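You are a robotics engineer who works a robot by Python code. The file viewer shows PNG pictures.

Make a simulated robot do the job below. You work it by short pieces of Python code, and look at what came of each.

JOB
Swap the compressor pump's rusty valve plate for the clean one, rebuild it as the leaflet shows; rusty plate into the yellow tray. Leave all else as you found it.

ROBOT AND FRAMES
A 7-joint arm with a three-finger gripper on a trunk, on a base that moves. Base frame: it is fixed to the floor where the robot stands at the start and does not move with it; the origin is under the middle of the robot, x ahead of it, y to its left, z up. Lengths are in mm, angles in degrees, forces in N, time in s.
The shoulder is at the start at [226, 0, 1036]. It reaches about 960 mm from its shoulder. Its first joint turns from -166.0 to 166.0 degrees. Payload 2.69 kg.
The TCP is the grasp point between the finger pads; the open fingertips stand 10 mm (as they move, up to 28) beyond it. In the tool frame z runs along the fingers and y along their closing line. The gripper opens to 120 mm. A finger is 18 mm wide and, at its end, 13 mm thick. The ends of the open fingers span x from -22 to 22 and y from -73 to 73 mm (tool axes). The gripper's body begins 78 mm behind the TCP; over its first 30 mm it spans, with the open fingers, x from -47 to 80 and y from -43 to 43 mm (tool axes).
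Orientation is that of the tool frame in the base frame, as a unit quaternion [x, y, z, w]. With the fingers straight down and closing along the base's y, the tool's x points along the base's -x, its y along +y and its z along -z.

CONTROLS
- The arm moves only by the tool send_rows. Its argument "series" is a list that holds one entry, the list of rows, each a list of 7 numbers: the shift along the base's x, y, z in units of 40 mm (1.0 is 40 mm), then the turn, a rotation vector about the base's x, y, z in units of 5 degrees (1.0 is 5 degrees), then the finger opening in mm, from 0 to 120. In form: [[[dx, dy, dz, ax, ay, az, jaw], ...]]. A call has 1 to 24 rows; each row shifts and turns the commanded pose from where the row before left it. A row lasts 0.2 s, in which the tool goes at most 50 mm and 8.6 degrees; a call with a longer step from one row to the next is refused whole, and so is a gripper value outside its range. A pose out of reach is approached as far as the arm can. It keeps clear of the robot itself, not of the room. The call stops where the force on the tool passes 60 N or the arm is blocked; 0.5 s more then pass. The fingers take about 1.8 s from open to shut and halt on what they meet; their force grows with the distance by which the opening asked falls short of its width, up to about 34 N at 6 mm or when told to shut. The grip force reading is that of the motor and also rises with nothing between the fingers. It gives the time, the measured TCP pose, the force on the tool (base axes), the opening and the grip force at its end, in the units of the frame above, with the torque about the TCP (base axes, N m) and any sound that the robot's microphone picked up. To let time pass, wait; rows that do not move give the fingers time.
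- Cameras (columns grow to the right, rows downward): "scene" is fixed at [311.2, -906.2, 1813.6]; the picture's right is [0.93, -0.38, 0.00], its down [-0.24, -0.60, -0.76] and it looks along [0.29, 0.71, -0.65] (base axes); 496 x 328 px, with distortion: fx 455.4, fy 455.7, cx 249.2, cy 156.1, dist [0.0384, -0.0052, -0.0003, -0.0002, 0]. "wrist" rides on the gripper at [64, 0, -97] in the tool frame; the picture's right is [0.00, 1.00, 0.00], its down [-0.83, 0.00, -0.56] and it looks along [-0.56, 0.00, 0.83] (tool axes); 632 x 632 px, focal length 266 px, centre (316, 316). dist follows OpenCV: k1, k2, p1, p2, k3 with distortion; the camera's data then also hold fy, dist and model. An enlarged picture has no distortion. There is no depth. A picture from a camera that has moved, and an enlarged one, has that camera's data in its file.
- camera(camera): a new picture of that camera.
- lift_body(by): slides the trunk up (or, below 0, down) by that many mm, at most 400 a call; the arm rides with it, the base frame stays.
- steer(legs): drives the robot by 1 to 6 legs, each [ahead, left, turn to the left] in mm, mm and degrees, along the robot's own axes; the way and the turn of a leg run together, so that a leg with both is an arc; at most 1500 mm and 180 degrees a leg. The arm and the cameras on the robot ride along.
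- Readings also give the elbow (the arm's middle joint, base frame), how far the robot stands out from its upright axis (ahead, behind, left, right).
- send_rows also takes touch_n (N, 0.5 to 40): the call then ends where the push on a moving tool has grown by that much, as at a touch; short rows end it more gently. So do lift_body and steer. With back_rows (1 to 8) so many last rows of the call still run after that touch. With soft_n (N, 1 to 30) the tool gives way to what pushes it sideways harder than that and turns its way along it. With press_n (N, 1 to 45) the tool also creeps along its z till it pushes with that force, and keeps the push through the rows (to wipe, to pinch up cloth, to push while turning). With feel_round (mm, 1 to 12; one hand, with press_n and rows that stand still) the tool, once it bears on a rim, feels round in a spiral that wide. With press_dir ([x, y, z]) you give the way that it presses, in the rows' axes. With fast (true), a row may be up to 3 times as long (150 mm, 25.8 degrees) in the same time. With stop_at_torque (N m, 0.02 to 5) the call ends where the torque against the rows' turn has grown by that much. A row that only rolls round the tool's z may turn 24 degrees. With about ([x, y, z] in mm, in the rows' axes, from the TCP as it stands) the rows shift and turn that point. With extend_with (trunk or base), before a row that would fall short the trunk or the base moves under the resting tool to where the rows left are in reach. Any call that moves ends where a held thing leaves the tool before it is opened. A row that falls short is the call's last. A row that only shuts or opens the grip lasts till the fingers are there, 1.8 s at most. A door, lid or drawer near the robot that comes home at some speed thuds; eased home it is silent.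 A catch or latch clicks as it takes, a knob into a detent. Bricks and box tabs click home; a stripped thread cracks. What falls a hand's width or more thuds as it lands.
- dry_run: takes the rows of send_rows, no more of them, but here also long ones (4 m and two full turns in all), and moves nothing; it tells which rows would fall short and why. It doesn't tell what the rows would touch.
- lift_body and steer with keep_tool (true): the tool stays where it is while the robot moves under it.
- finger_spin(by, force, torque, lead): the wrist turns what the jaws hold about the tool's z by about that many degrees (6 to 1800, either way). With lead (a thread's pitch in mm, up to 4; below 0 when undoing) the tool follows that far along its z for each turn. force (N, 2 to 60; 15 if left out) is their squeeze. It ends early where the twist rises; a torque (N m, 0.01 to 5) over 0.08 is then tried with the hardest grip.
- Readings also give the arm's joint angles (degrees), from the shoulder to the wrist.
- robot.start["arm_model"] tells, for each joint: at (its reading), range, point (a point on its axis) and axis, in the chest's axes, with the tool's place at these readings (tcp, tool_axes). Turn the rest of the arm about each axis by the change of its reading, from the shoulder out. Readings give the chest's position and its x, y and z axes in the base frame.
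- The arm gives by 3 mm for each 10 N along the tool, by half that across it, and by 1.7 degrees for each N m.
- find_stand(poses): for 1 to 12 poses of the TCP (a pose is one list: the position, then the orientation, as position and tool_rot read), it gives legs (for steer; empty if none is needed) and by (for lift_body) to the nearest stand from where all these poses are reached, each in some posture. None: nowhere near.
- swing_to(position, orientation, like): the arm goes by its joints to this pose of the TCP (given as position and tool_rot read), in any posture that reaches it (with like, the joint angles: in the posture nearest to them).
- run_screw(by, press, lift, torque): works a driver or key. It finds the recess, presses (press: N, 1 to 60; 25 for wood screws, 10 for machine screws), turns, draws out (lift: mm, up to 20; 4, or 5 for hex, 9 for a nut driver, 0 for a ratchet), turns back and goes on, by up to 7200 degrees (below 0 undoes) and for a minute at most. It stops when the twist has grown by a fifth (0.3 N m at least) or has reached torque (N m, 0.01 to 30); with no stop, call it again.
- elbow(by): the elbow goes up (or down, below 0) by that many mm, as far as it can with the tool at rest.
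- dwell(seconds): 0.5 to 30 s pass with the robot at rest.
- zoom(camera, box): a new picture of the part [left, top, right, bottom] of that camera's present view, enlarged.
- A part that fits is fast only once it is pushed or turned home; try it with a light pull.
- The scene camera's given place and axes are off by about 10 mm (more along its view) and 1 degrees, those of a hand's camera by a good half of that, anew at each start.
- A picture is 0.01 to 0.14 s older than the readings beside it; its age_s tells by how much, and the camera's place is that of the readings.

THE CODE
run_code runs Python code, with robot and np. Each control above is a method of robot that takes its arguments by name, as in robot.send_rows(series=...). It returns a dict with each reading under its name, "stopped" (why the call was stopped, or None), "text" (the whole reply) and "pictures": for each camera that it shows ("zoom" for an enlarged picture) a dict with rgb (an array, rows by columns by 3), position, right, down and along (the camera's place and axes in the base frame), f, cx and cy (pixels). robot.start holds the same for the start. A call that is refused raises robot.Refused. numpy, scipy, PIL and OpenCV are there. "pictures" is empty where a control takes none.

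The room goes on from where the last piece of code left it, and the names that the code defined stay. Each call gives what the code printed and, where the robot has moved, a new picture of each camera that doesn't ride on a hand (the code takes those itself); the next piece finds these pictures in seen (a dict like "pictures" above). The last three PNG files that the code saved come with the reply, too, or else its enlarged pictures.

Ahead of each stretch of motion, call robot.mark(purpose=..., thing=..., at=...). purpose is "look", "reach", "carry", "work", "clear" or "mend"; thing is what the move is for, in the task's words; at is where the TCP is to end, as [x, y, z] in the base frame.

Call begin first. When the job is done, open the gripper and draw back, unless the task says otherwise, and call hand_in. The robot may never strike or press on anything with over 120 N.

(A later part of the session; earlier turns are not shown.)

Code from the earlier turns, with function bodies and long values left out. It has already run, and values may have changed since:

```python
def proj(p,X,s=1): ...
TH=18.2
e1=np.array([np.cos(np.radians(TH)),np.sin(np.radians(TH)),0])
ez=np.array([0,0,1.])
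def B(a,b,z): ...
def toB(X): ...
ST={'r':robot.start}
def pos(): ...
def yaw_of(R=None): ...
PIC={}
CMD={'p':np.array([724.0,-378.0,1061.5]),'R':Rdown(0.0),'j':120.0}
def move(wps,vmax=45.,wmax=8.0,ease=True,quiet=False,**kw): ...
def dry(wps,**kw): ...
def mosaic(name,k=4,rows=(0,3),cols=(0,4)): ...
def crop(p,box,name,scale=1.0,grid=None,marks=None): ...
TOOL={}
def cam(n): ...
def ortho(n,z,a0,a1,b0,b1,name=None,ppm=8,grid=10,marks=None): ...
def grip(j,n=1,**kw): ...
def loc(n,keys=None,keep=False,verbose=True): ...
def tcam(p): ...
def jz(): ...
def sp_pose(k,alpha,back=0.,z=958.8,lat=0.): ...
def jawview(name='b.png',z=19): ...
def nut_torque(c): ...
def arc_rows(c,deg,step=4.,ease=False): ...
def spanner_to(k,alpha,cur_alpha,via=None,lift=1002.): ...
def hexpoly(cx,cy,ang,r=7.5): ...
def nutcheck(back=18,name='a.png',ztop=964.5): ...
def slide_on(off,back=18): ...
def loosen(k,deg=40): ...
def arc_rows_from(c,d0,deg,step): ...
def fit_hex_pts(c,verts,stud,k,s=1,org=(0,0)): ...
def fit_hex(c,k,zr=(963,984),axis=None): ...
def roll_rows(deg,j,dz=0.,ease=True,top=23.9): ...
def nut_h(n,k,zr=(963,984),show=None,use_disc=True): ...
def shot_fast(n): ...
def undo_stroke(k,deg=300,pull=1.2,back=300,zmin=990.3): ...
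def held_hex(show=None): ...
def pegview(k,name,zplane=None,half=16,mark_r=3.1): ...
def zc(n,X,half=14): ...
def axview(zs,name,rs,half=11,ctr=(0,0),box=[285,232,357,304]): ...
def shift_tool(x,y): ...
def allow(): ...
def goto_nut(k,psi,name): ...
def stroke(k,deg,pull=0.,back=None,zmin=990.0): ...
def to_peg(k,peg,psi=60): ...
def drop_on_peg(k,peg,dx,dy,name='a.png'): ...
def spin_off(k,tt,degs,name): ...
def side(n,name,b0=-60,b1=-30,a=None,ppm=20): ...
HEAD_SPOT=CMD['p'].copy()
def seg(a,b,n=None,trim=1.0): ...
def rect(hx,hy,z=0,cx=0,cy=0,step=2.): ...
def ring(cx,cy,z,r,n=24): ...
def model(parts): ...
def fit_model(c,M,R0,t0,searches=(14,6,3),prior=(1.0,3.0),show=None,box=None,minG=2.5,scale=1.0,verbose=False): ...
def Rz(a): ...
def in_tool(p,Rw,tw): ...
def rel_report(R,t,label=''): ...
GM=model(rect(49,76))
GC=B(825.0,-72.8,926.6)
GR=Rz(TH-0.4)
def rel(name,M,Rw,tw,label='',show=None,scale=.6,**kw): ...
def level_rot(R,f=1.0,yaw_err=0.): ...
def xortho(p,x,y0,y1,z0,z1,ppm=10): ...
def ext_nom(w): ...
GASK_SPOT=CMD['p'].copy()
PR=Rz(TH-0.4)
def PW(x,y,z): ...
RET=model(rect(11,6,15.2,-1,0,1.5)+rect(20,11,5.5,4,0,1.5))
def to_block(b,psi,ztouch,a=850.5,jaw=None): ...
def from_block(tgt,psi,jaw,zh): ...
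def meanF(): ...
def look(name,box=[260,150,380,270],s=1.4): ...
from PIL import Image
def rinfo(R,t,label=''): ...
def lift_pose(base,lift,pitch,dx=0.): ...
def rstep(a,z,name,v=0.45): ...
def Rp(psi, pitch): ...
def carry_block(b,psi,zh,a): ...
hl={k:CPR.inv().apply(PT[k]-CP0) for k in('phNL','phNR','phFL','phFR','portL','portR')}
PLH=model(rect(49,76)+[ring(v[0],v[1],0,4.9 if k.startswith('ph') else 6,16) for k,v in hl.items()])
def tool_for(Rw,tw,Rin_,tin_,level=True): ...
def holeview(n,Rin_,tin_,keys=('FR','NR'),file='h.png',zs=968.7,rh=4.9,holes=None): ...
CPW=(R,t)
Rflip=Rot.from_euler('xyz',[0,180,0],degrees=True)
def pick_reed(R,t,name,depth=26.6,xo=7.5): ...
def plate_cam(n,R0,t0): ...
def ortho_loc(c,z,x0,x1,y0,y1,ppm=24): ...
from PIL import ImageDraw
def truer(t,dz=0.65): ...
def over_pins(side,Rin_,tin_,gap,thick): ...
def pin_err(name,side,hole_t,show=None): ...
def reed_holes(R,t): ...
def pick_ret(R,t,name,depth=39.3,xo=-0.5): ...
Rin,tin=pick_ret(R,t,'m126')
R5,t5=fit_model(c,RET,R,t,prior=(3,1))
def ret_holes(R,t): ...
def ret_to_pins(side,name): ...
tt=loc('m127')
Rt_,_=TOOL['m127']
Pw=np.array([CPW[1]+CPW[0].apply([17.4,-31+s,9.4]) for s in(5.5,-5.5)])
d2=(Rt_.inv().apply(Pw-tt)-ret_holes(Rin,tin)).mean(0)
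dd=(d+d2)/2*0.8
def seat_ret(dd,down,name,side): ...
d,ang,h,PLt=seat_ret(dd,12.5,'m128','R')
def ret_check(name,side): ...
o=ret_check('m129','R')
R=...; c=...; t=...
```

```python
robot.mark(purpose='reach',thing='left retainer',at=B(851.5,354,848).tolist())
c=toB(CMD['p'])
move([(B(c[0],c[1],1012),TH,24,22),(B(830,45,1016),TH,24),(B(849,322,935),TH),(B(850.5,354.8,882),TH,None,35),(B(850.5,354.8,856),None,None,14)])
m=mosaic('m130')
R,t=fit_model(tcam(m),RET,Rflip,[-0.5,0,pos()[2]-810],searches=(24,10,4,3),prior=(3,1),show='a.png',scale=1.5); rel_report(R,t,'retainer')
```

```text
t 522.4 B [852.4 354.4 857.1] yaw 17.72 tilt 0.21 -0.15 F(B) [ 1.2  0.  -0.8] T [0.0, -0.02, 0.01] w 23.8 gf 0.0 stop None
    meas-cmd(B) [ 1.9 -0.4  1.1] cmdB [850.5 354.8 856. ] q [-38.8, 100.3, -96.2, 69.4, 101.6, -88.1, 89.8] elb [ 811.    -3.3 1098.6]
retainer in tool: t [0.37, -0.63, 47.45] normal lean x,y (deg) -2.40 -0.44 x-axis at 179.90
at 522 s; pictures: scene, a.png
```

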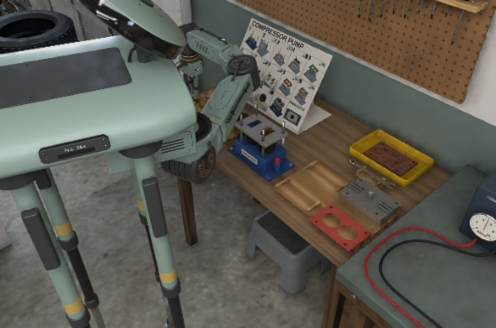

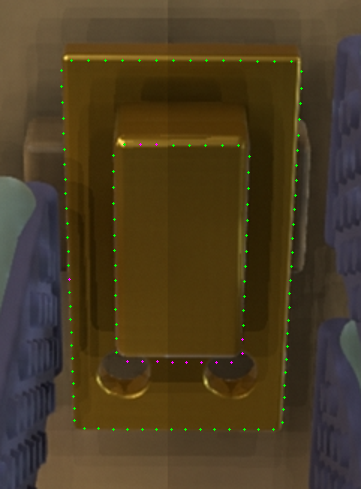

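```python
Rin,tin=pick_ret(R,t,'m131',depth=40.2)
if ST['r']['grip_force']>8:
    d,ang,h,PLt=ret_to_pins('L','m132')
    tt=loc('m132'); Rt_,_=TOOL['m132']
    Pw=np.array([CPW[1]+CPW[0].apply([17.4,31+s,9.4]) for s in(5.5,-5.5)]); d2=(Rt_.inv().apply(Pw-tt)-ret_holes(Rin,tin)).mean(0); print('by studs',d2.round(2))
```

```text
t 523.1 B [851.9 354.1 851.8] yaw 17.94 tilt 0.32 -0.17 F(B) [0.1 0.1 1.5] T [-0.01, 0.01, 0.0] w 17.7 gf 0.1 stop None
    meas-cmd(B) [2.3 0.2 3.1] cmdB [849.6 354.  848.7] q [-38.6, 99.7, -96.3, 70.0, 101.1, -87.6, 89.9] elb [ 812.5   -4.6 1094.9]
before pinch in tool: t [-1.25, -0.43, 42.54] normal lean x,y (deg) -1.16 0.70 x-axis at -178.82
t 524.7 B [850.8 353.7 848.8] yaw 17.94 tilt 0.32 -0.17 F(B) [-1.1  0.2 -0.9] T [0.01, -0.01, 0.04] w 12.3 gf 20.5 stop None
    ['mean force: [-0.11, -0.26, -0.04]']
    meas-cmd(B) [ 1.2 -0.3  2.4] cmdB [849.6 354.  846.4] q [-38.6, 99.5, -96.4, 70.0, 100.9, -87.5, 89.9] elb [ 815.6   -2.9 1093.9]
held in tool: t [-0.63, 0.35, 39.12] normal lean x,y (deg) -2.29 -0.73 x-axis at 179.96
t 525.8 B [850.9 353.1 871.5] yaw 17.94 tilt 0.32 -0.17 F(B) [0.5 0.2 0. ] T [-0.01, 0.02, 0.01] w 12.3 gf 20.5 stop None
[824.6 -41.6 973.8] 17.467910790863726
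t 529.1 B [825.8 -41.6 975.9] yaw 17.14 tilt -0.02 -0.11 F(B) [0.2 0.6 0.4] T [0.0, 0.0, 0.03] w 12.3 gf 21.4 stop None
    meas-cmd(B) [ 2.2 -0.1  2.6] cmdB [823.6 -41.6 973.3] q [28.1, 104.1, -67.7, 125.0, 114.6, -99.4, 84.7] elb [ 752.  -390.7 1140.5]
plate in tool: t [1.17, -29.61, 51.43] normal lean x,y (deg) 0.59 -0.23 x-axis at 179.85
need shift (tool) [2.1 1.  0. ] turn about tool z -0.14 holes over pin tops [3.2 3.1]
m132 true [825.69, -42.49, 976.52] yaw 17.15 true-cmd [2.08, -0.94, 3.21] true-meas [-0.1 -0.9  0.6] {'sNL': [-0.2, -0.0], 'sNR': [-0.7, -0.3], 'sFR': [1.8, 0.3], 'post': [0.0, 0.4]}
by studs [1.2 1.1 4.1]
at 529 s; pictures: scene, a.png
```

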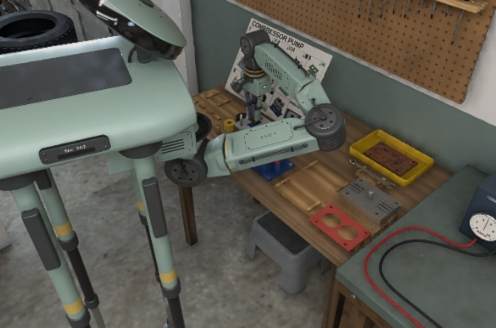

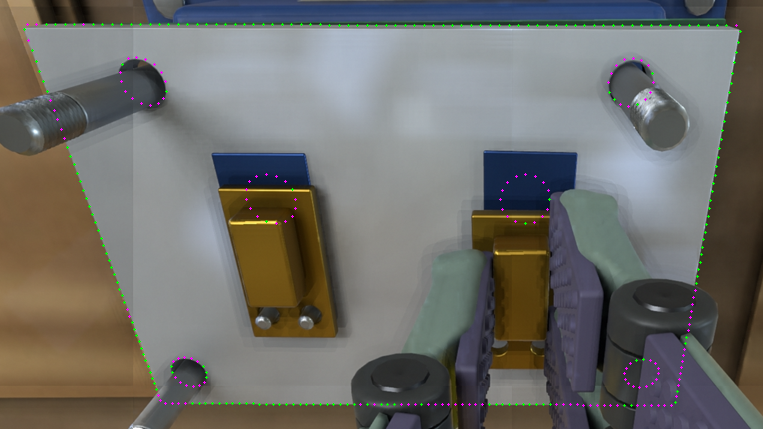

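```python
d,ang,h,PLt=seat_ret(np.array([0.95,0.7]),13.6,'m133','L'); tt=loc('m133')
```

```text
t 531.0 B [823.2 -40.3 970.5] yaw 17.14 tilt -0.02 -0.11 F(B) [-0.   0.2  0.7] T [0.02, 0.02, 0.03] w 12.3 gf 20.7 stop stopped in row 7: the force on the tool changed by as much as was asked; the commanded pose now lies on the row's line, as far along as the tool got
    meas-cmd(B) [0.5 0.5 0. ] cmdB [822.7 -40.8 970.5] q [27.9, 103.8, -68.2, 125.7, 114.1, -98.9, 85.2] elb [ 756.4 -388.1 1132.3]
plate in tool: t [-0.55, -31.51, 45.77] normal lean x,y (deg) 0.68 -0.18 x-axis at 179.86
need shift (tool) [ 0.4 -0.8  0. ] turn about tool z -0.13 holes over pin tops [-2.4 -2.5]
retainer on plate [ 0.1 32.1  6.9] [1.2 3.1 0.5]
m133 true [823.82, -40.65, 970.96] yaw 17.10 true-cmd [1.15, 0.19, 0.46] true-meas [ 0.6 -0.3  0.5] {'sNL': [-0.0, 0.1], 'sNR': [-0.1, 0.1], 'sFR': [-0.1, -0.2], 'post': [0.2, 0.1]}
at 531 s; pictures: scene, b.png
```

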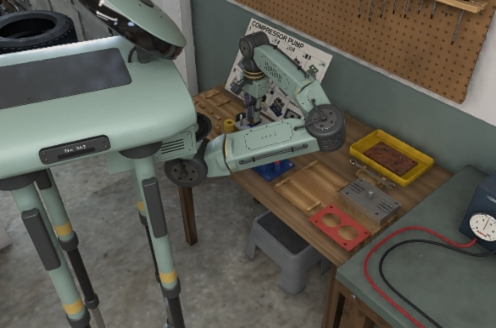

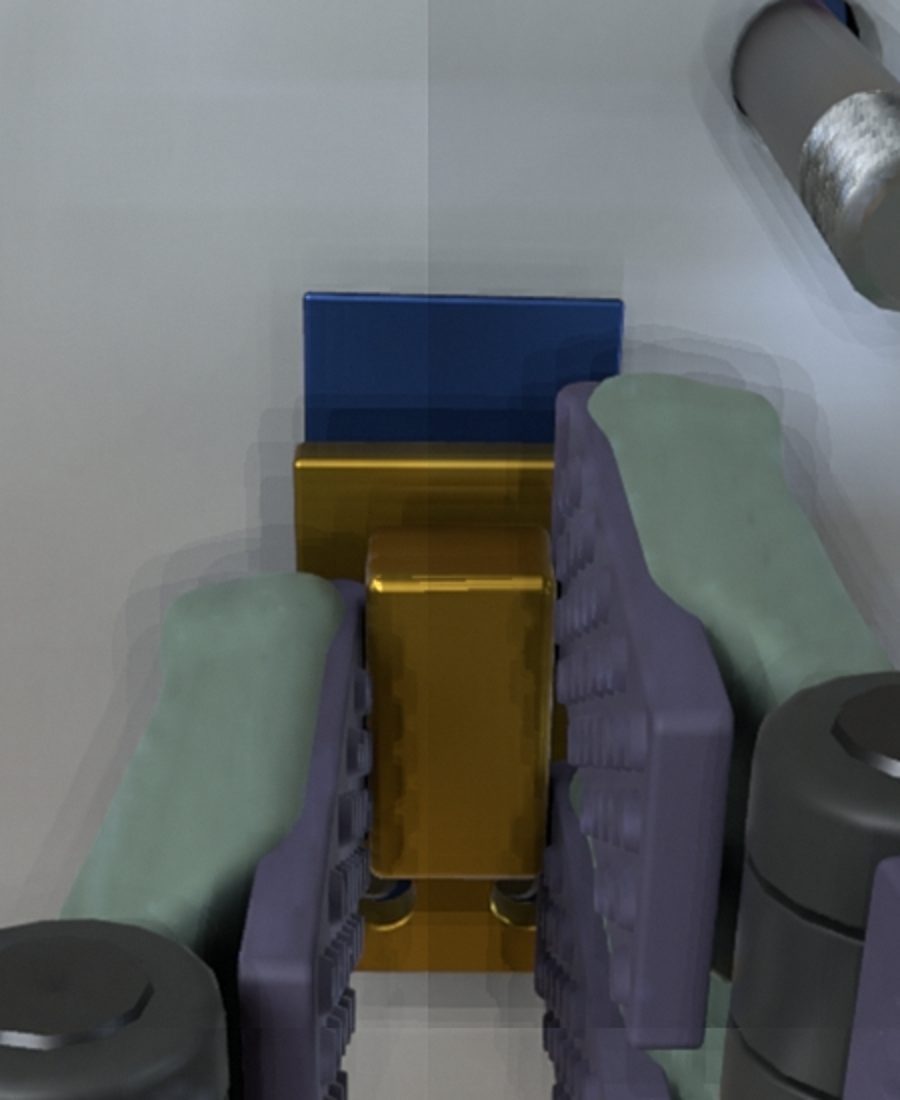

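```python
Rt_,_=TOOL['m133']; Rin,tin=fit_model(tcam(PIC['m133']),RET,Rin,tin,prior=(3,1)); rel_report(Rin,tin,'ret')
d2=(Rt_.inv().apply(Pw-tt)-ret_holes(Rin,tin)).mean(0); print('by studs',d2.round(2))
d,ang,h,PLt=seat_ret(np.array([d2[0],d2[1]])*0.75,8.6,'m134','L'); tt=loc('m134')
```

```text
ret in tool: t [-0.48, 0.56, 38.81] normal lean x,y (deg) -2.47 -1.34 x-axis at 179.33
by studs [-0.8 -1.1 -1.2]
t 532.6 B [825.9 -41.4 964.4] yaw 17.14 tilt 0.11 -0.02 F(B) [-0.1  0.6 -1. ] T [-0.01, 0.04, 0.02] w 12.3 gf 20.8 stop None
    meas-cmd(B) [2.6 0.3 2.5] cmdB [823.3 -41.7 961.9] q [28.1, 103.2, -68.9, 126.1, 113.3, -98.6, 85.1] elb [ 757.7 -390.4 1132.5]
plate in tool: t [0.45, -30.32, 39.55] normal lean x,y (deg) 0.45 -0.28 x-axis at 179.71
need shift (tool) [1.2 0.  0. ] turn about tool z 0.32 holes over pin tops [-8.3 -8.5]
retainer on plate [ 0.9 30.8  0.5] [1.  1.5 0.4]
m134 true [824.92, -41.94, 964.7] yaw 17.18 true-cmd [1.64, -0.25, 2.8] true-meas [-1.  -0.5  0.3] {'sNL': [0.1, -0.5], 'sNR': [-0.0, 0.5], 'sFR': [-0.4, -0.2], 'post': [0.2, 0.1]}
at 533 s; pictures: scene, b.png
```

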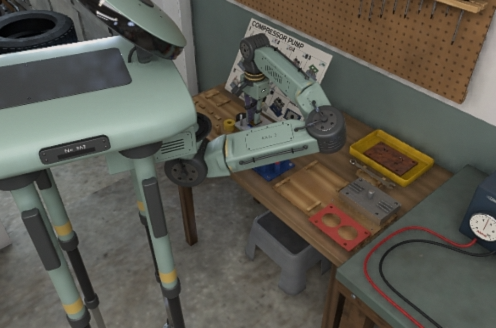

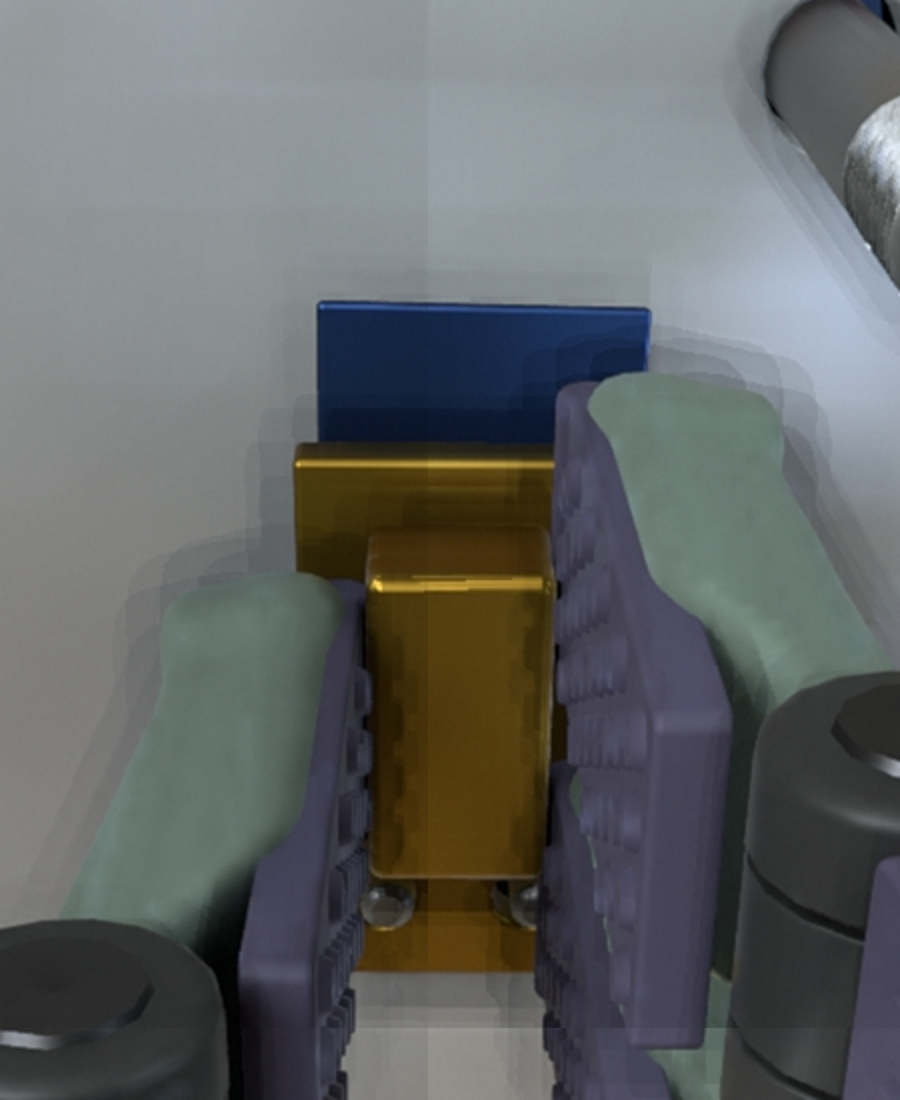

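```python
move([(CMD['p']+CMD['R'].apply([0.3,0,2.0]),None,None,1.0)],ease=False)
robot.mark(purpose='clear',thing='left retainer',at=(CMD['p']+50*ez).tolist())
grip(24,quiet=True)
o=ret_check('m135','L')
crop(PIC['m135'],(500,600,1700,1400),'a.png',1)
print(GASK_SPOT, toB(GASK_SPOT), toB(HEAD_SPOT), toB(GC), np.degrees(GR.as_rotvec())-[0,0,TH])
for n in ('m51','m53'):
    Image.fromarray(PIC[n]['rgb']).resize((842,632),Image.LANCZOS).save(n+'.png')
```

```text
t 533.5 B [824.9 -41.8 962.4] yaw 17.14 tilt 0.25 0.07 F(B) [ 0.4 -0.3  3.2] T [0.02, -0.05, -0.04] w 12.3 gf 21.0 stop None
    meas-cmd(B) [ 1.9 -0.1  2.5] cmdB [823.  -41.7 959.9] q [28.2, 103.0, -69.0, 126.4, 113.0, -98.4, 85.2] elb [ 755.3 -390.5 1131. ]
plate in tool: t [0.36, -30.22, 36.61] normal lean x,y (deg) 0.47 -0.12 x-axis at 179.86
retainer on plate [ 0.8 30.5 -1.1] [ 0.1  1.2 -0.1]
[ 885.4 -192.6  834.6] [ 781.  -459.5  834.6] [ 917.  -457.   842.5] [825.  -72.8 926.6] [ 0.   0.  -0.4]
at 534 s; pictures: scene, a.png, m51.png, m53.png
```

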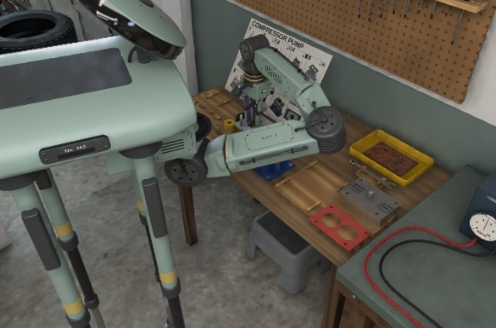

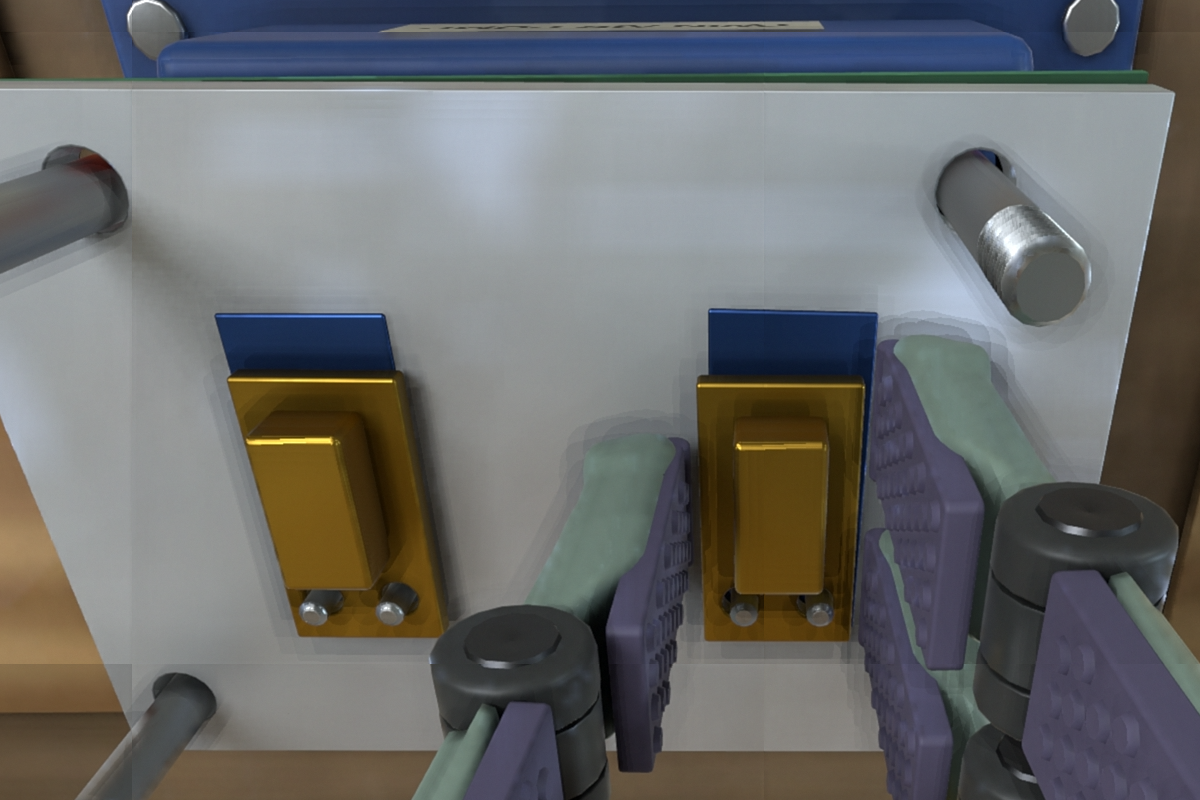

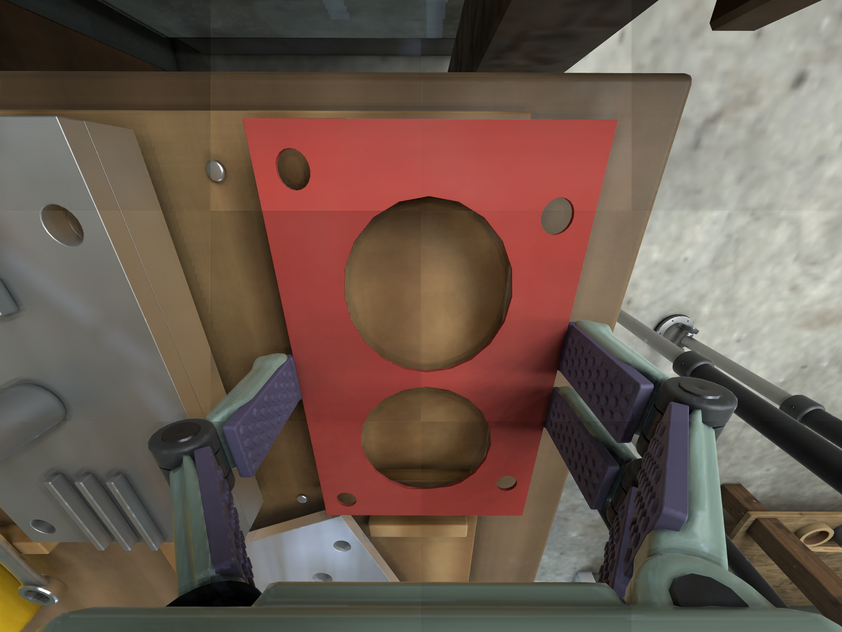

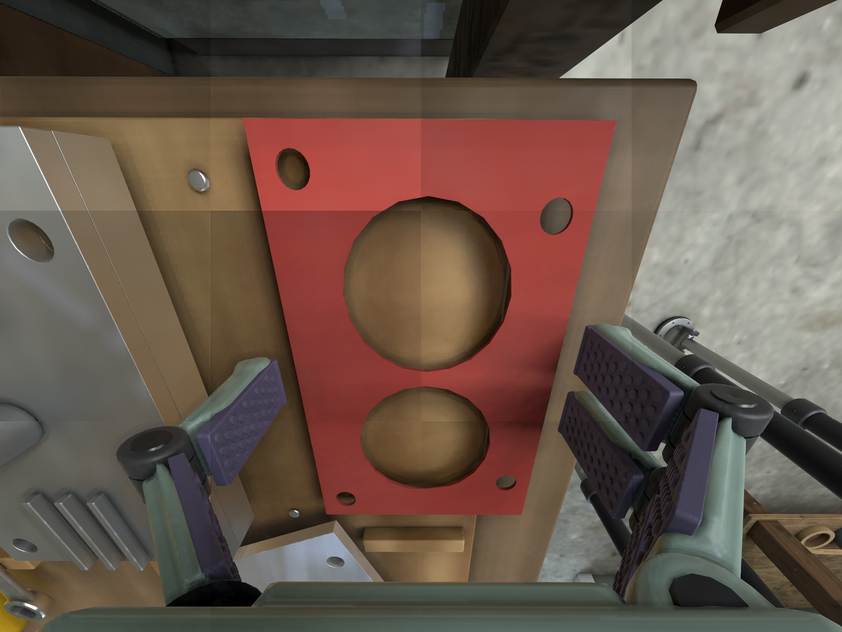

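```python
robot.mark(purpose='reach',thing='red gasket',at=B(781.3,-460,834.6).tolist())
c=toB(CMD['p']); yG=TH+89.5
wps=[(B(c[0],c[1],1012),TH+3,26,22),(B(812,-170,1014),TH+28,55),(B(786,-425,925),TH+82,105),(B(780.5,-460,875),yG,110,32),(B(780.5,-460,846),None,None,14)]
dry(wps); move(wps)
m=mosaic('m136')
R,t=fit_model(tcam(m),GM,*in_tool(m,PR,B(781.5,-460,816.8)),searches=(24,10,4,3),prior=(3,1),show='a.png',scale=.6); rel_report(R,t,'gasket')
def loc_view(c,R,t):
    Ri=R.inv(); d=dict(c); d['position']=Ri.apply(c['position']-t)
    for k in('right','down','along'): d[k]=Ri.apply(c[k])
    return d
I=Image.fromarray(ortho_loc(loc_view(tcam(m),R,t),0,-55,55,-80,80,7)); d_=ImageDraw.Draw(I)
for yc in(31,-31):
    u=(80-yc)*7;v=55*7; d_.ellipse([u-28*7,v-28*7,u+28*7,v+28*7],outline=(0,255,255)); d_.rectangle([u-77,v-168,u+77,v+168],outline=(0,0,255))
for k in('phNL','phNR','phFL','phFR'):
    u=(80-hl[k][1])*7;v=(55-hl[k][0])*7; d_.ellipse([u-35,v-35,u+35,v+35],outline=(0,255,255))
I.save('b.png')
```

```text
18 every row is in reach
t 538.3 B [ 780.9 -460.9  849. ] yaw 107.66 tilt -0.16 0.03 F(B) [-0.5  0.4  0.8] T [0.02, -0.01, 0.01] w 110.0 gf 0.1 stop None
    meas-cmd(B) [ 0.4 -0.9  3. ] cmdB [ 780.5 -460.   846. ] q [87.7, 91.6, -84.0, 120.4, 94.5, -94.6, -74.7] elb [ 428.6 -516.3 1056.1]
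gasket in tool: t [-0.02, 0.19, 31.32] normal lean x,y (deg) 0.08 0.24 x-axis at -89.96
at 538 s; pictures: scene, a.png, b.png
```

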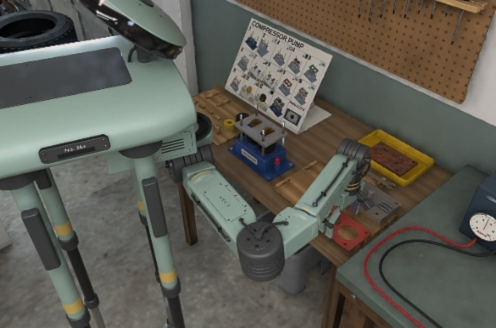

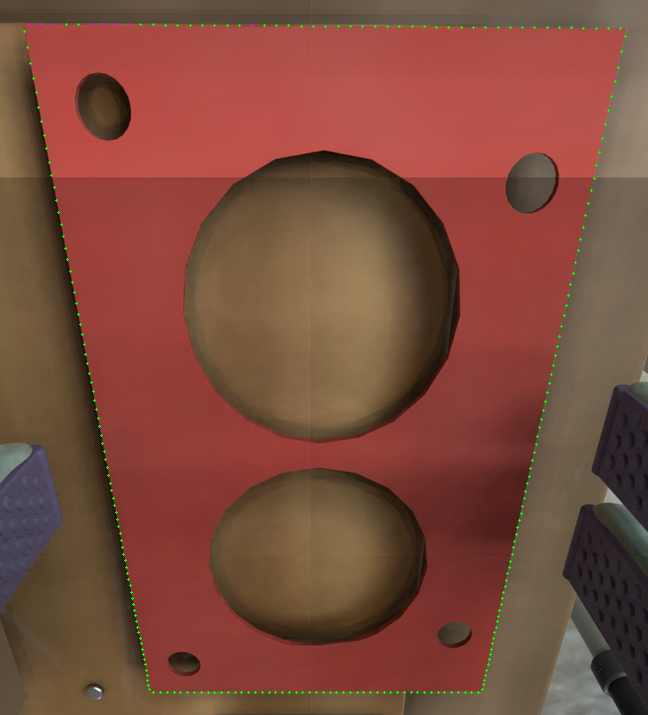

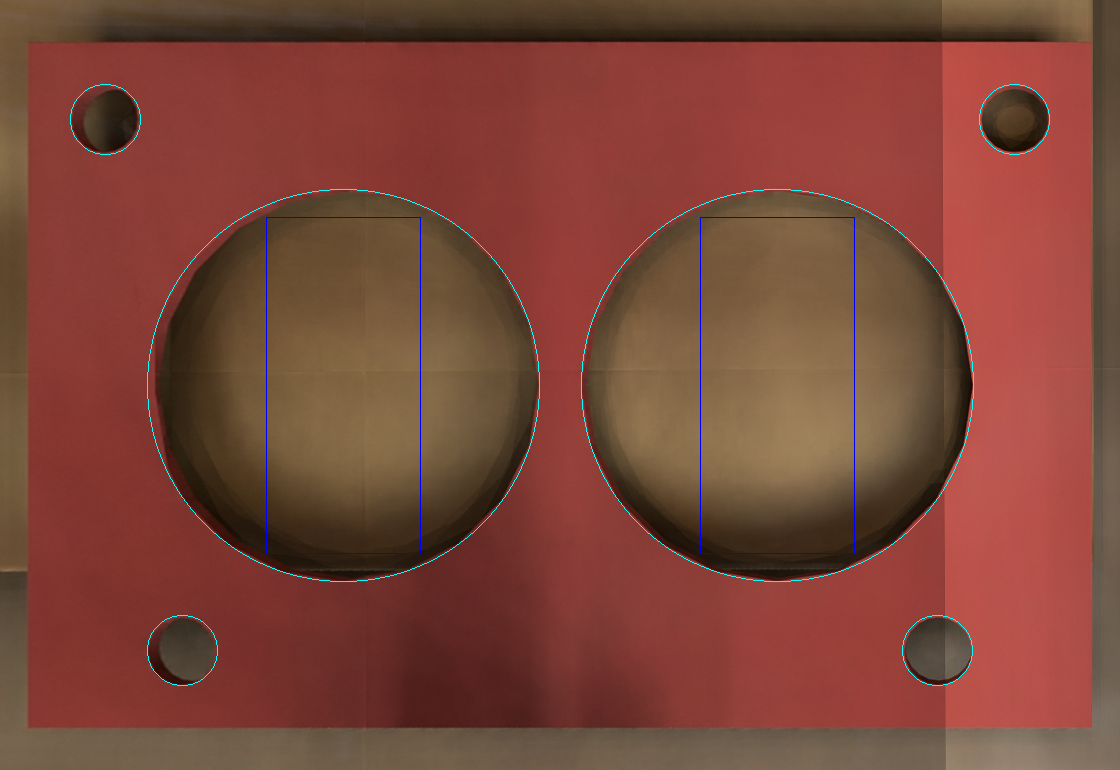

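```python
move([(CMD['p']+CMD['R'].apply([t[0],t[1]-0.2,t[2]-18.0]),None,104,5)],ease=False)
R1,t1=fit_model(tcam(mosaic('m137')),GM,R,[0,0.2,18],prior=(3,1)); rel_report(R1,t1,'before pinch')
if abs(t1[2]-18.0)>0.6: move([(CMD['p']-ez*(t1[2]-18.0),None,None)],ease=False,quiet=True)
grip(95.5)
robot.mark(purpose='carry',thing='red gasket (onto the studs)',at=B(825,-72.6,945).tolist())
move([(CMD['p']+ez*22,None,None,9)])
GMH=model(rect(49,76)+[ring(hl[k][0],hl[k][1],0,4.9,16) for k in('phNL','phNR','phFL','phFR')]+[ring(0,s,0,27.8,48) for s in(31,-31)])
Gin=fit_model(tcam(mosaic('m138')),GMH,R1,t1,prior=(3,1),show='a.png',scale=.6); rel_report(*Gin,'held')
```

```text
t 539.3 B [ 781.2 -460.7  833.7] yaw 107.66 tilt 0.15 0.39 F(B) [ 0.4 -0.3  0.6] T [-0.03, 0.01, -0.03] w 104.0 gf 0.1 stop None
    meas-cmd(B) [ 0.7 -0.8  1. ] cmdB [ 780.5 -460.   832.7] q [88.1, 90.3, -85.3, 120.6, 93.0, -93.7, -75.0] elb [ 424.3 -516.6 1044.9]
before pinch in tool: t [-0.38, 0.23, 18.4] normal lean x,y (deg) -0.30 -0.11 x-axis at -90.01
t 540.3 B [ 781.4 -460.3  833.8] yaw 107.66 tilt 0.15 0.39 F(B) [-0.2  0.1  1. ] T [0.02, 0.03, 0.02] w 98.2 gf 12.4 stop None
    ['mean force: [-0.16, 0.22, 0.28]']
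    meas-cmd(B) [ 0.9 -0.3  1.1] cmdB [ 780.5 -460.   832.7] q [88.0, 90.3, -85.3, 120.6, 93.0, -93.7, -74.9] elb [ 423.7 -517.6 1042.3]
t 541.6 B [ 783.2 -459.9  856.8] yaw 107.66 tilt 0.12 0.23 F(B) [-0.3 -0.3 -0.4] T [0.0, 0.01, -0.03] w 98.2 gf 13.6 stop None
    meas-cmd(B) [2.7 0.  2.1] cmdB [ 780.5 -460.   854.7] q [87.8, 91.5, -82.5, 120.2, 95.4, -95.5, -74.9] elb [ 425.1 -519.2 1052. ]
held in tool: t [0.48, 0.25, 18.4] normal lean x,y (deg) -0.26 -0.11 x-axis at -89.81
at 542 s; pictures: scene, a.png
```

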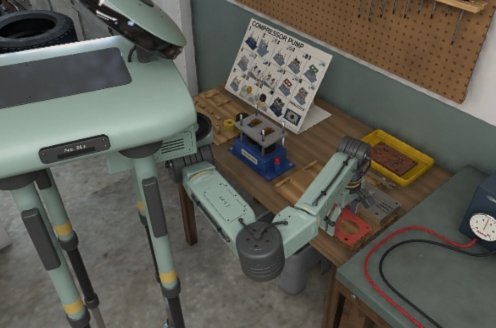

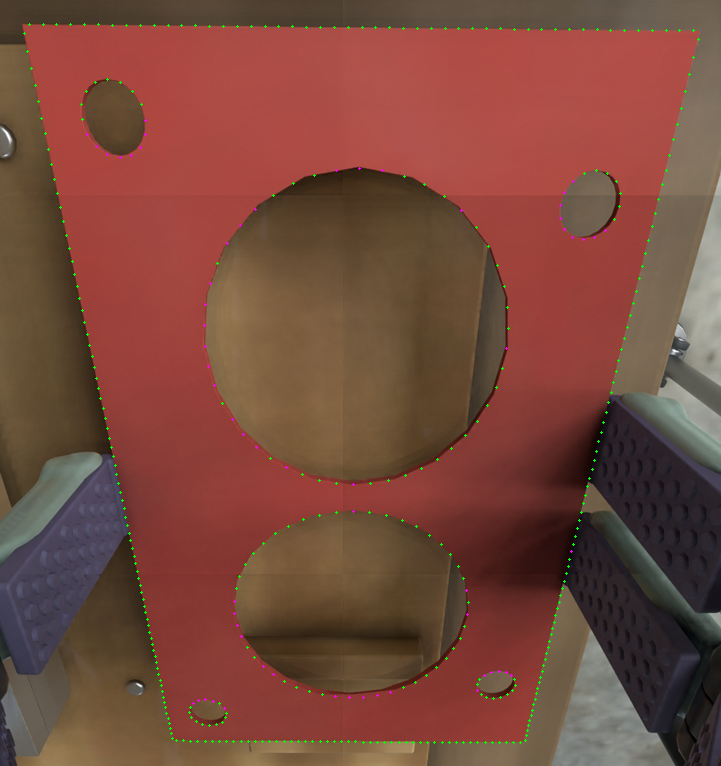

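```python
pT,RT=tool_for(PR,PW(0.1,0.3,2),*Gin); g=toB(pT); yT=yaw_of(RT); print(g,yT)
move([(B(786,-440,915),yT,None,32),(B(815,-250,1004),yT),(B(g[0]-0.7,g[1]-10,1008),yT),(B(g[0]-0.8,g[1]-0.3,991.5),yT,None,9)])
m=mosaic('m139'); tt=loc('m139',keys=['sFR','sNR','post']); TOOL.pop('m139',None)
R,t=fit_model(tcam(m),GMH,*Gin,prior=(3,1)); rel_report(R,t,'gasket'); Gin=(R,t)
holeview('m139',*Gin,keys=('FR','NR','FL','NL'))
```

```text
[825.3 -72.1 945.1] 107.98934558654103
t 544.9 B [826.8 -71.4 992.1] yaw 107.66 tilt 0.03 0.16 F(B) [-0.3 -0.1 -0.5] T [0.0, -0.02, -0.04] w 98.2 gf 12.8 stop None
    meas-cmd(B) [2.3 1.  0.6] cmdB [824.5 -72.4 991.5] q [36.2, 111.1, -67.6, 124.9, 120.0, -94.8, -13.3] elb [ 709.3 -412.5 1179.3]
no landmarks
gasket in tool: t [0.47, 0.23, 18.39] normal lean x,y (deg) -0.26 -0.12 x-axis at -89.81
FR hole axis [ 863.6 -137.2] stud (map) [ 862.4 -138.1]
NR hole axis [ 787.9 -125.2] stud (map) [ 786.4 -126.5]
FL hole axis [865.3  -7.4] stud (map) [863.4  -7.9]
NL hole axis [789.2 -17.4] stud (map) [787.2 -18.4]
at 545 s; pictures: scene, t.png
```

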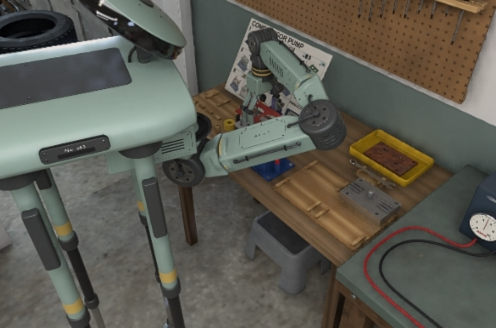

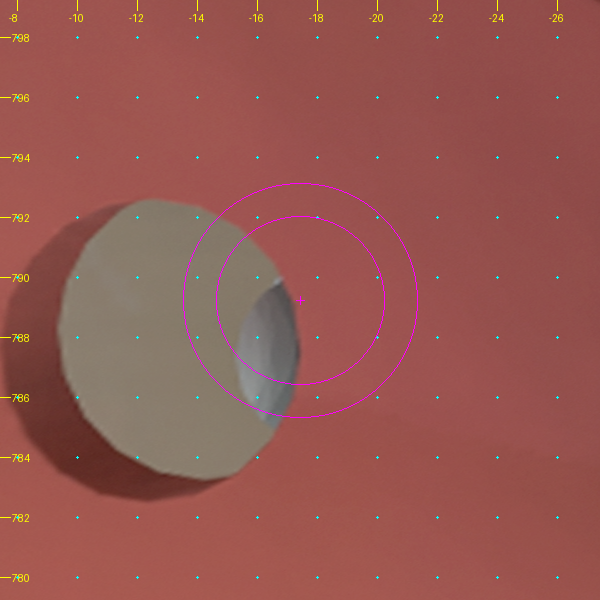

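```python
I=Image.open('h.png'); J=Image.new('RGB',(1200,1200)); J.paste(I.crop((0,0,1200,600)),(0,0)); J.paste(I.crop((1200,0,2400,600)),(0,600)); J.save('a.png')
```

```text
at 545 s; pictures: a.png
```

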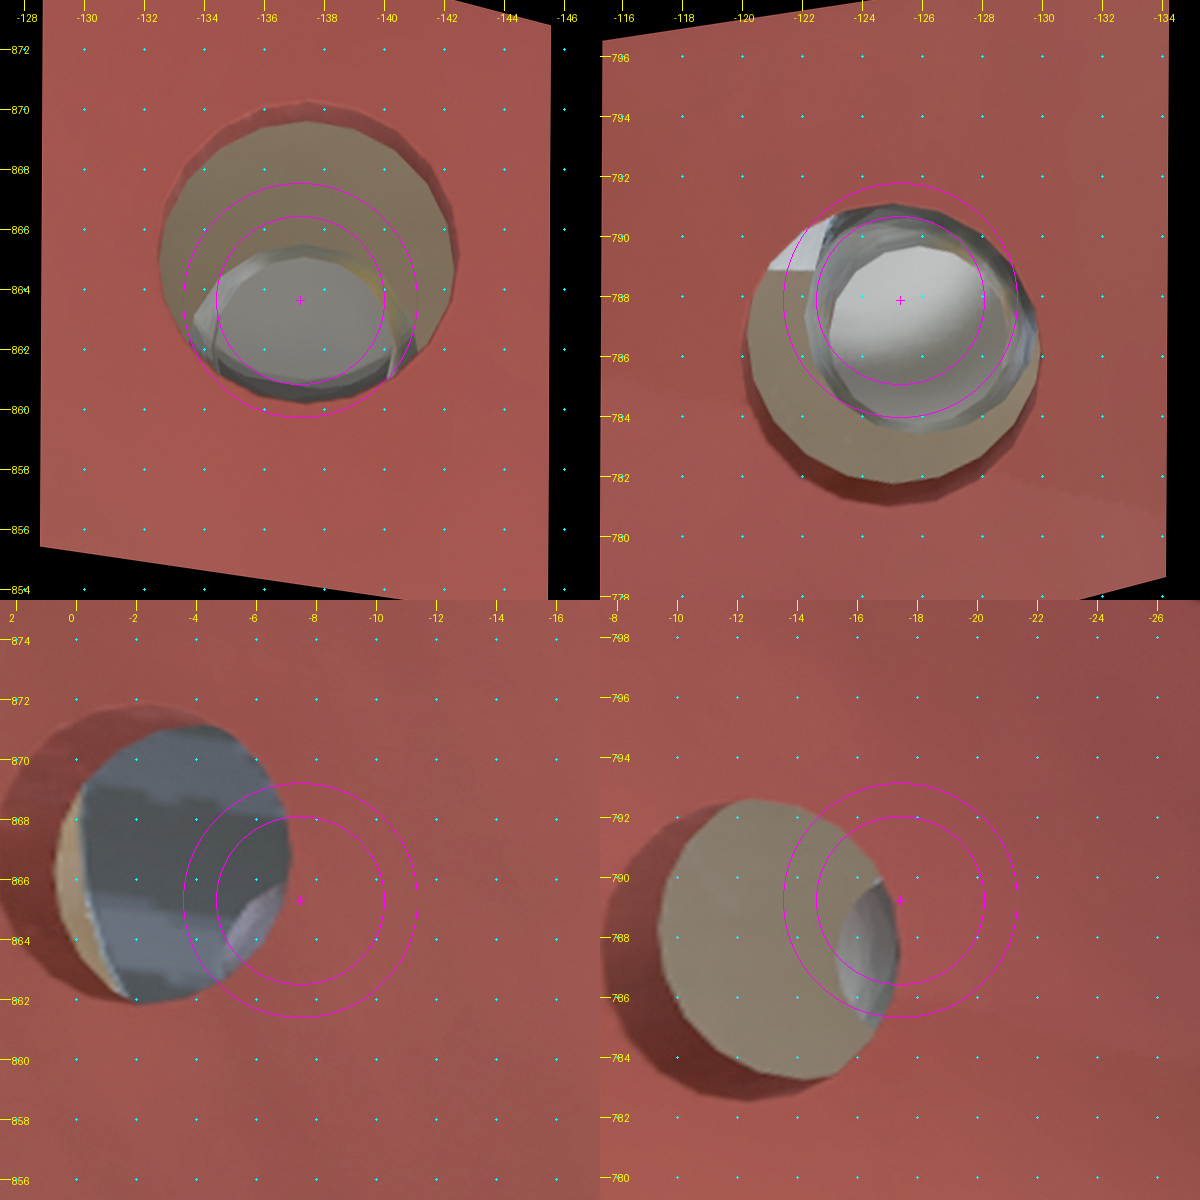

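```python
c=toB(CMD['p'])
r=move([(B(c[0]-1.3,c[1]-0.3,c[2]-0.6),yT+0.33,None,1.0),(B(c[0]-1.3,c[1]-0.3,c[2]-2.4),None,None,1.0)],ease=False)
m=mosaic('m140'); holeview('m140',*Gin,keys=('FR','NR','FL','NL'))
def quad():
    I=Image.open('h.png'); J=Image.new('RGB',(1200,1200)); J.paste(I.crop((0,0,1200,600)),(0,0)); J.paste(I.crop((1200,0,2400,600)),(0,600)); J.resize((900,900),Image.LANCZOS).save('a.png')
    import os; os.remove('h.png'); os.remove('t.png')
quad()
```

```text
t 545.8 B [825.4 -72.7 991.9] yaw 108.14 tilt 0.00 0.00 F(B) [ 0.4 -0.1  0.4] T [0.04, 0.0, -0.01] w 98.2 gf 13.3 stop None
    meas-cmd(B) [ 2.2 -0.   2.8] cmdB [823.2 -72.7 989.1] q [36.2, 110.8, -67.6, 125.3, 119.9, -94.9, -13.5] elb [ 708.9 -412.5 1177.1]
FR hole axis [ 862.8 -138.3] stud (map) [ 862.4 -138.1]
NR hole axis [ 787. -127.] stud (map) [ 786.4 -126.5]
FL hole axis [863.4  -8.5] stud (map) [863.4  -7.9]
NL hole axis [787.4 -19.1] stud (map) [787.2 -18.4]
at 546 s; pictures: scene, a.png
```

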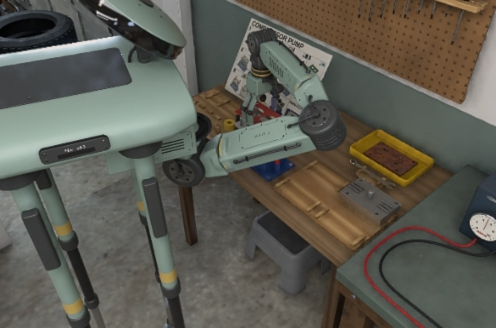

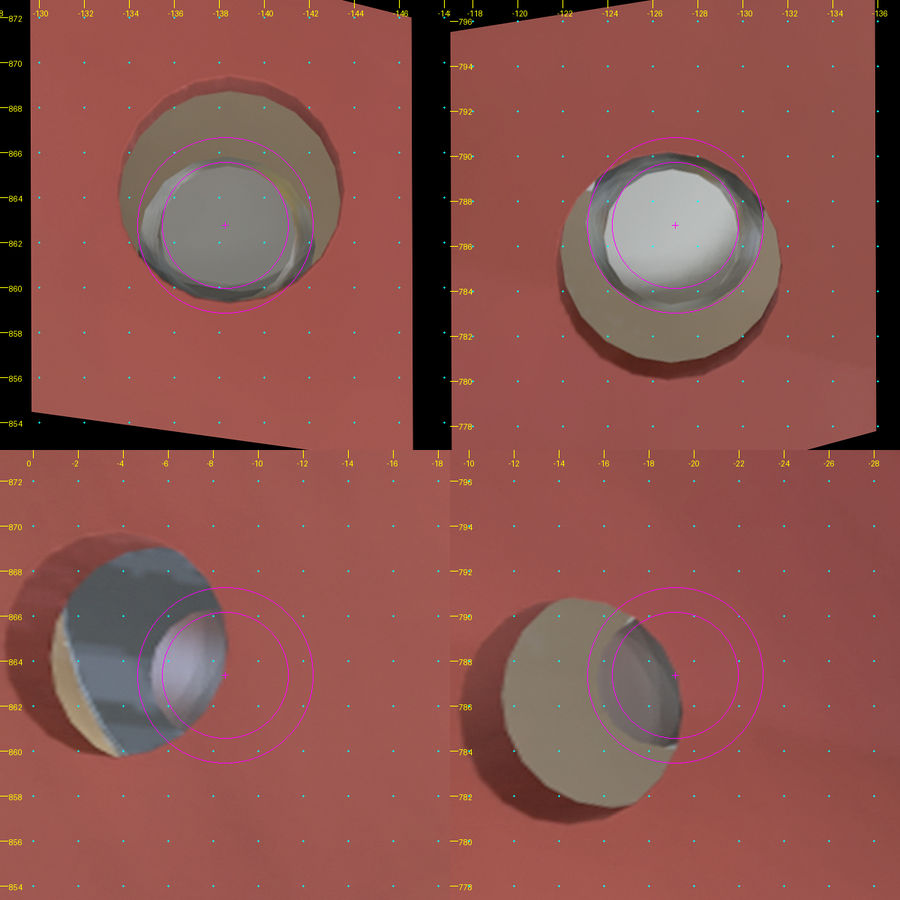

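```python
c=toB(CMD['p'])
r=move([(B(c[0],c[1],982),None,None,2.4)],ease=False,touch_n=2.5)
if not r['stopped']:
    r=move([(B(c[0]+0.2,c[1],950),None,None,7)],ease=False)
m=mosaic('m141'); tt=loc('m141')
R,t=fit_model(tcam(m),GMH,*Gin,prior=(3,1)); rel_report(R,t,'gasket')
ortho('m141',929.5,770,880,-155,10,'a.png',7)
```

```text
t 546.7 B [825.7 -73.1 983.7] yaw 108.14 tilt 0.00 0.00 F(B) [-0.4 -0.7  0.4] T [0.03, -0.01, 0.0] w 98.2 gf 13.3 stop None
    meas-cmd(B) [ 2.5 -0.4  1.7] cmdB [823.2 -72.7 982. ] q [36.3, 110.2, -68.4, 126.0, 119.0, -94.3, -13.3] elb [ 712.2 -415.  1173.7]
t 548.1 B [825.1 -72.9 950.9] yaw 108.14 tilt -0.07 0.09 F(B) [ 0.5  0.5 -0.3] T [0.0, -0.02, -0.02] w 98.2 gf 12.4 stop None
    meas-cmd(B) [ 1.8 -0.1  0.9] cmdB [823.4 -72.7 950. ] q [36.2, 108.5, -72.5, 128.7, 115.2, -91.4, -12.4] elb [ 713.9 -417.2 1161.1]
m141 true [825.49, -72.54, 951.18] yaw 108.15 true-cmd [2.14, 0.19, 1.18] true-meas [0.4 0.3 0.3] {'sNL': [0.9, -0.4], 'sFR': [-0.1, 0.2], 'sFL': [-0.8, 0.3], 'post': [-0.4, -0.3]}
gasket in tool: t [0.48, 0.26, 18.38] normal lean x,y (deg) -0.25 -0.05 x-axis at -89.81
at 548 s; pictures: scene, a.png
```

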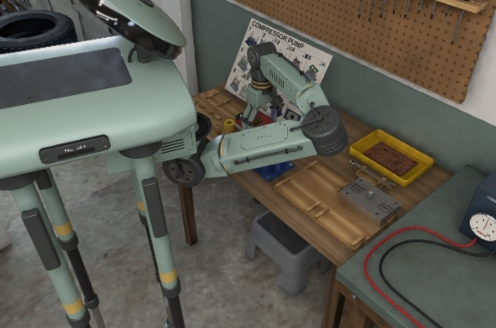

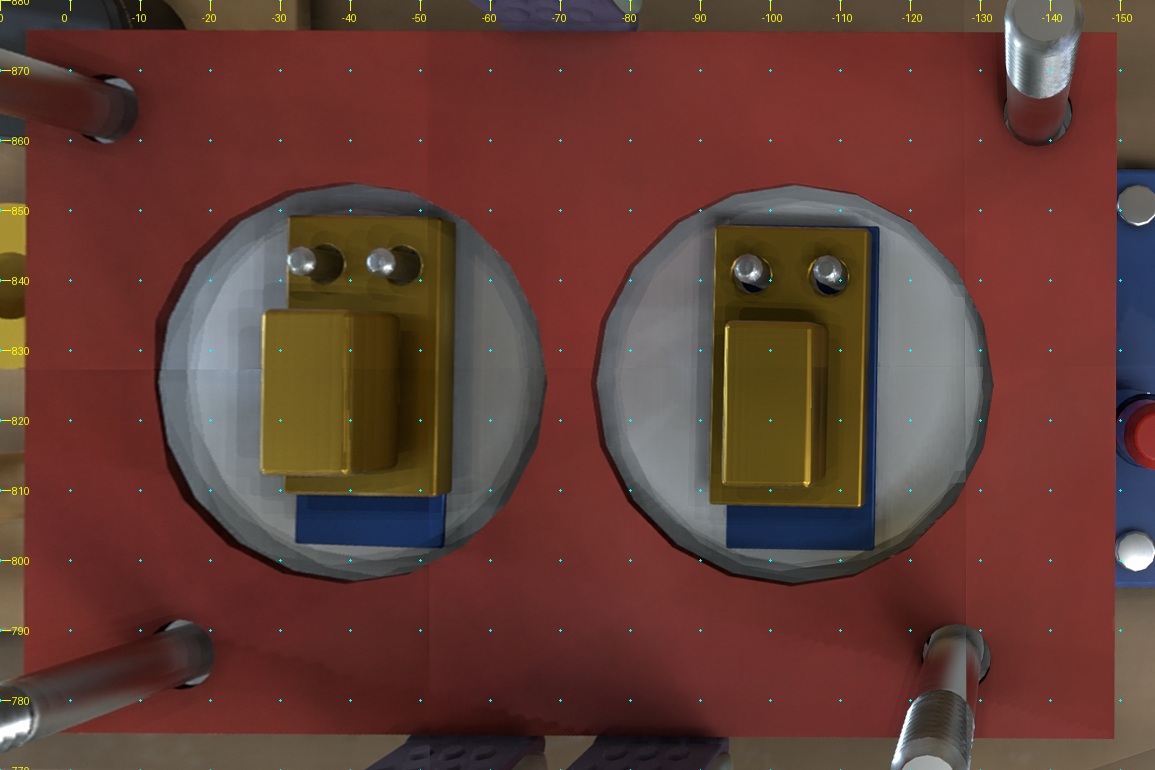

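```python
c=toB(CMD['p'])
r=move([(B(c[0]-0.2,c[1],943.6),None,None,1.6)],ease=False,touch_n=3)
m=mosaic('m142'); tt=loc('m142')
R,t=fit_model(tcam(m),GMH,*Gin,prior=(3,1)); rel_report(R,t,'gasket'); print('gasket top z',tt[2]-t[2])
if tt[2]-t[2]<928.3:
    robot.mark(purpose='clear',thing='red gasket',at=(CMD['p']+60*ez).tolist())
    grip(108)
    m=mosaic('m143'); tt=loc('m143'); R,t=fit_model(cam('m143'),GMH,PR,PW(0,0.3,2),prior=(3,1)); rinfo(R,t,'gasket on pump')
    ortho('m143',926.6,770,880,-155,10,'a.png',7)
```

```text
t 549.3 B [824.6 -73.2 946.2] yaw 108.14 tilt -0.07 0.09 F(B) [-0.9  1.8  0. ] T [0.04, 0.01, -0.02] w 98.2 gf 12.6 stop None
    meas-cmd(B) [ 1.4 -0.5  2.6] cmdB [823.2 -72.7 943.6] q [36.3, 108.1, -73.1, 129.1, 114.6, -91.0, -12.3] elb [ 718.3 -417.6 1162.3]
m142 true [825.01, -73.24, 946.1] yaw 108.12 true-cmd [1.85, -0.52, 2.5] true-meas [ 0.4 -0.  -0.1] {'sNL': [0.1, -0.1], 'sFR': [-0.1, 0.1], 'post': [-0.4, -0.2]}
gasket in tool: t [0.48, 0.24, 18.38] normal lean x,y (deg) -0.26 -0.10 x-axis at -89.81
gasket top z 927.7243825844428
t 550.1 B [825.7 -73.3 944.8] yaw 107.98 tilt -0.23 0.12 F(B) [0.2 0.5 0.4] T [0.03, 0.0, 0.01] w 107.6 gf 0.0 stop None
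    ['mean force: [-0.31, 0.59, 0.13]']
    meas-cmd(B) [ 2.6 -0.5  1.2] cmdB [823.2 -72.7 943.6] q [36.3, 108.0, -73.2, 129.1, 114.4, -91.0, -12.2] elb [ 715.5 -417.7 1158.1]
m143 true [825.31, -73.26, 944.59] yaw 108.04 true-cmd [2.15, -0.53, 0.99] true-meas [-0.4  0.  -0.2] {'sNL': [0.7, -0.4], 'sFR': [-0.2, 0.2], 'post': [-0.6, 0.1]}
gasket on pump c [825.12, -73.52, 926.74] psi -0.40 pitch(up at rear) 0.13 roll 0.04
at 550 s; pictures: scene, a.png
```

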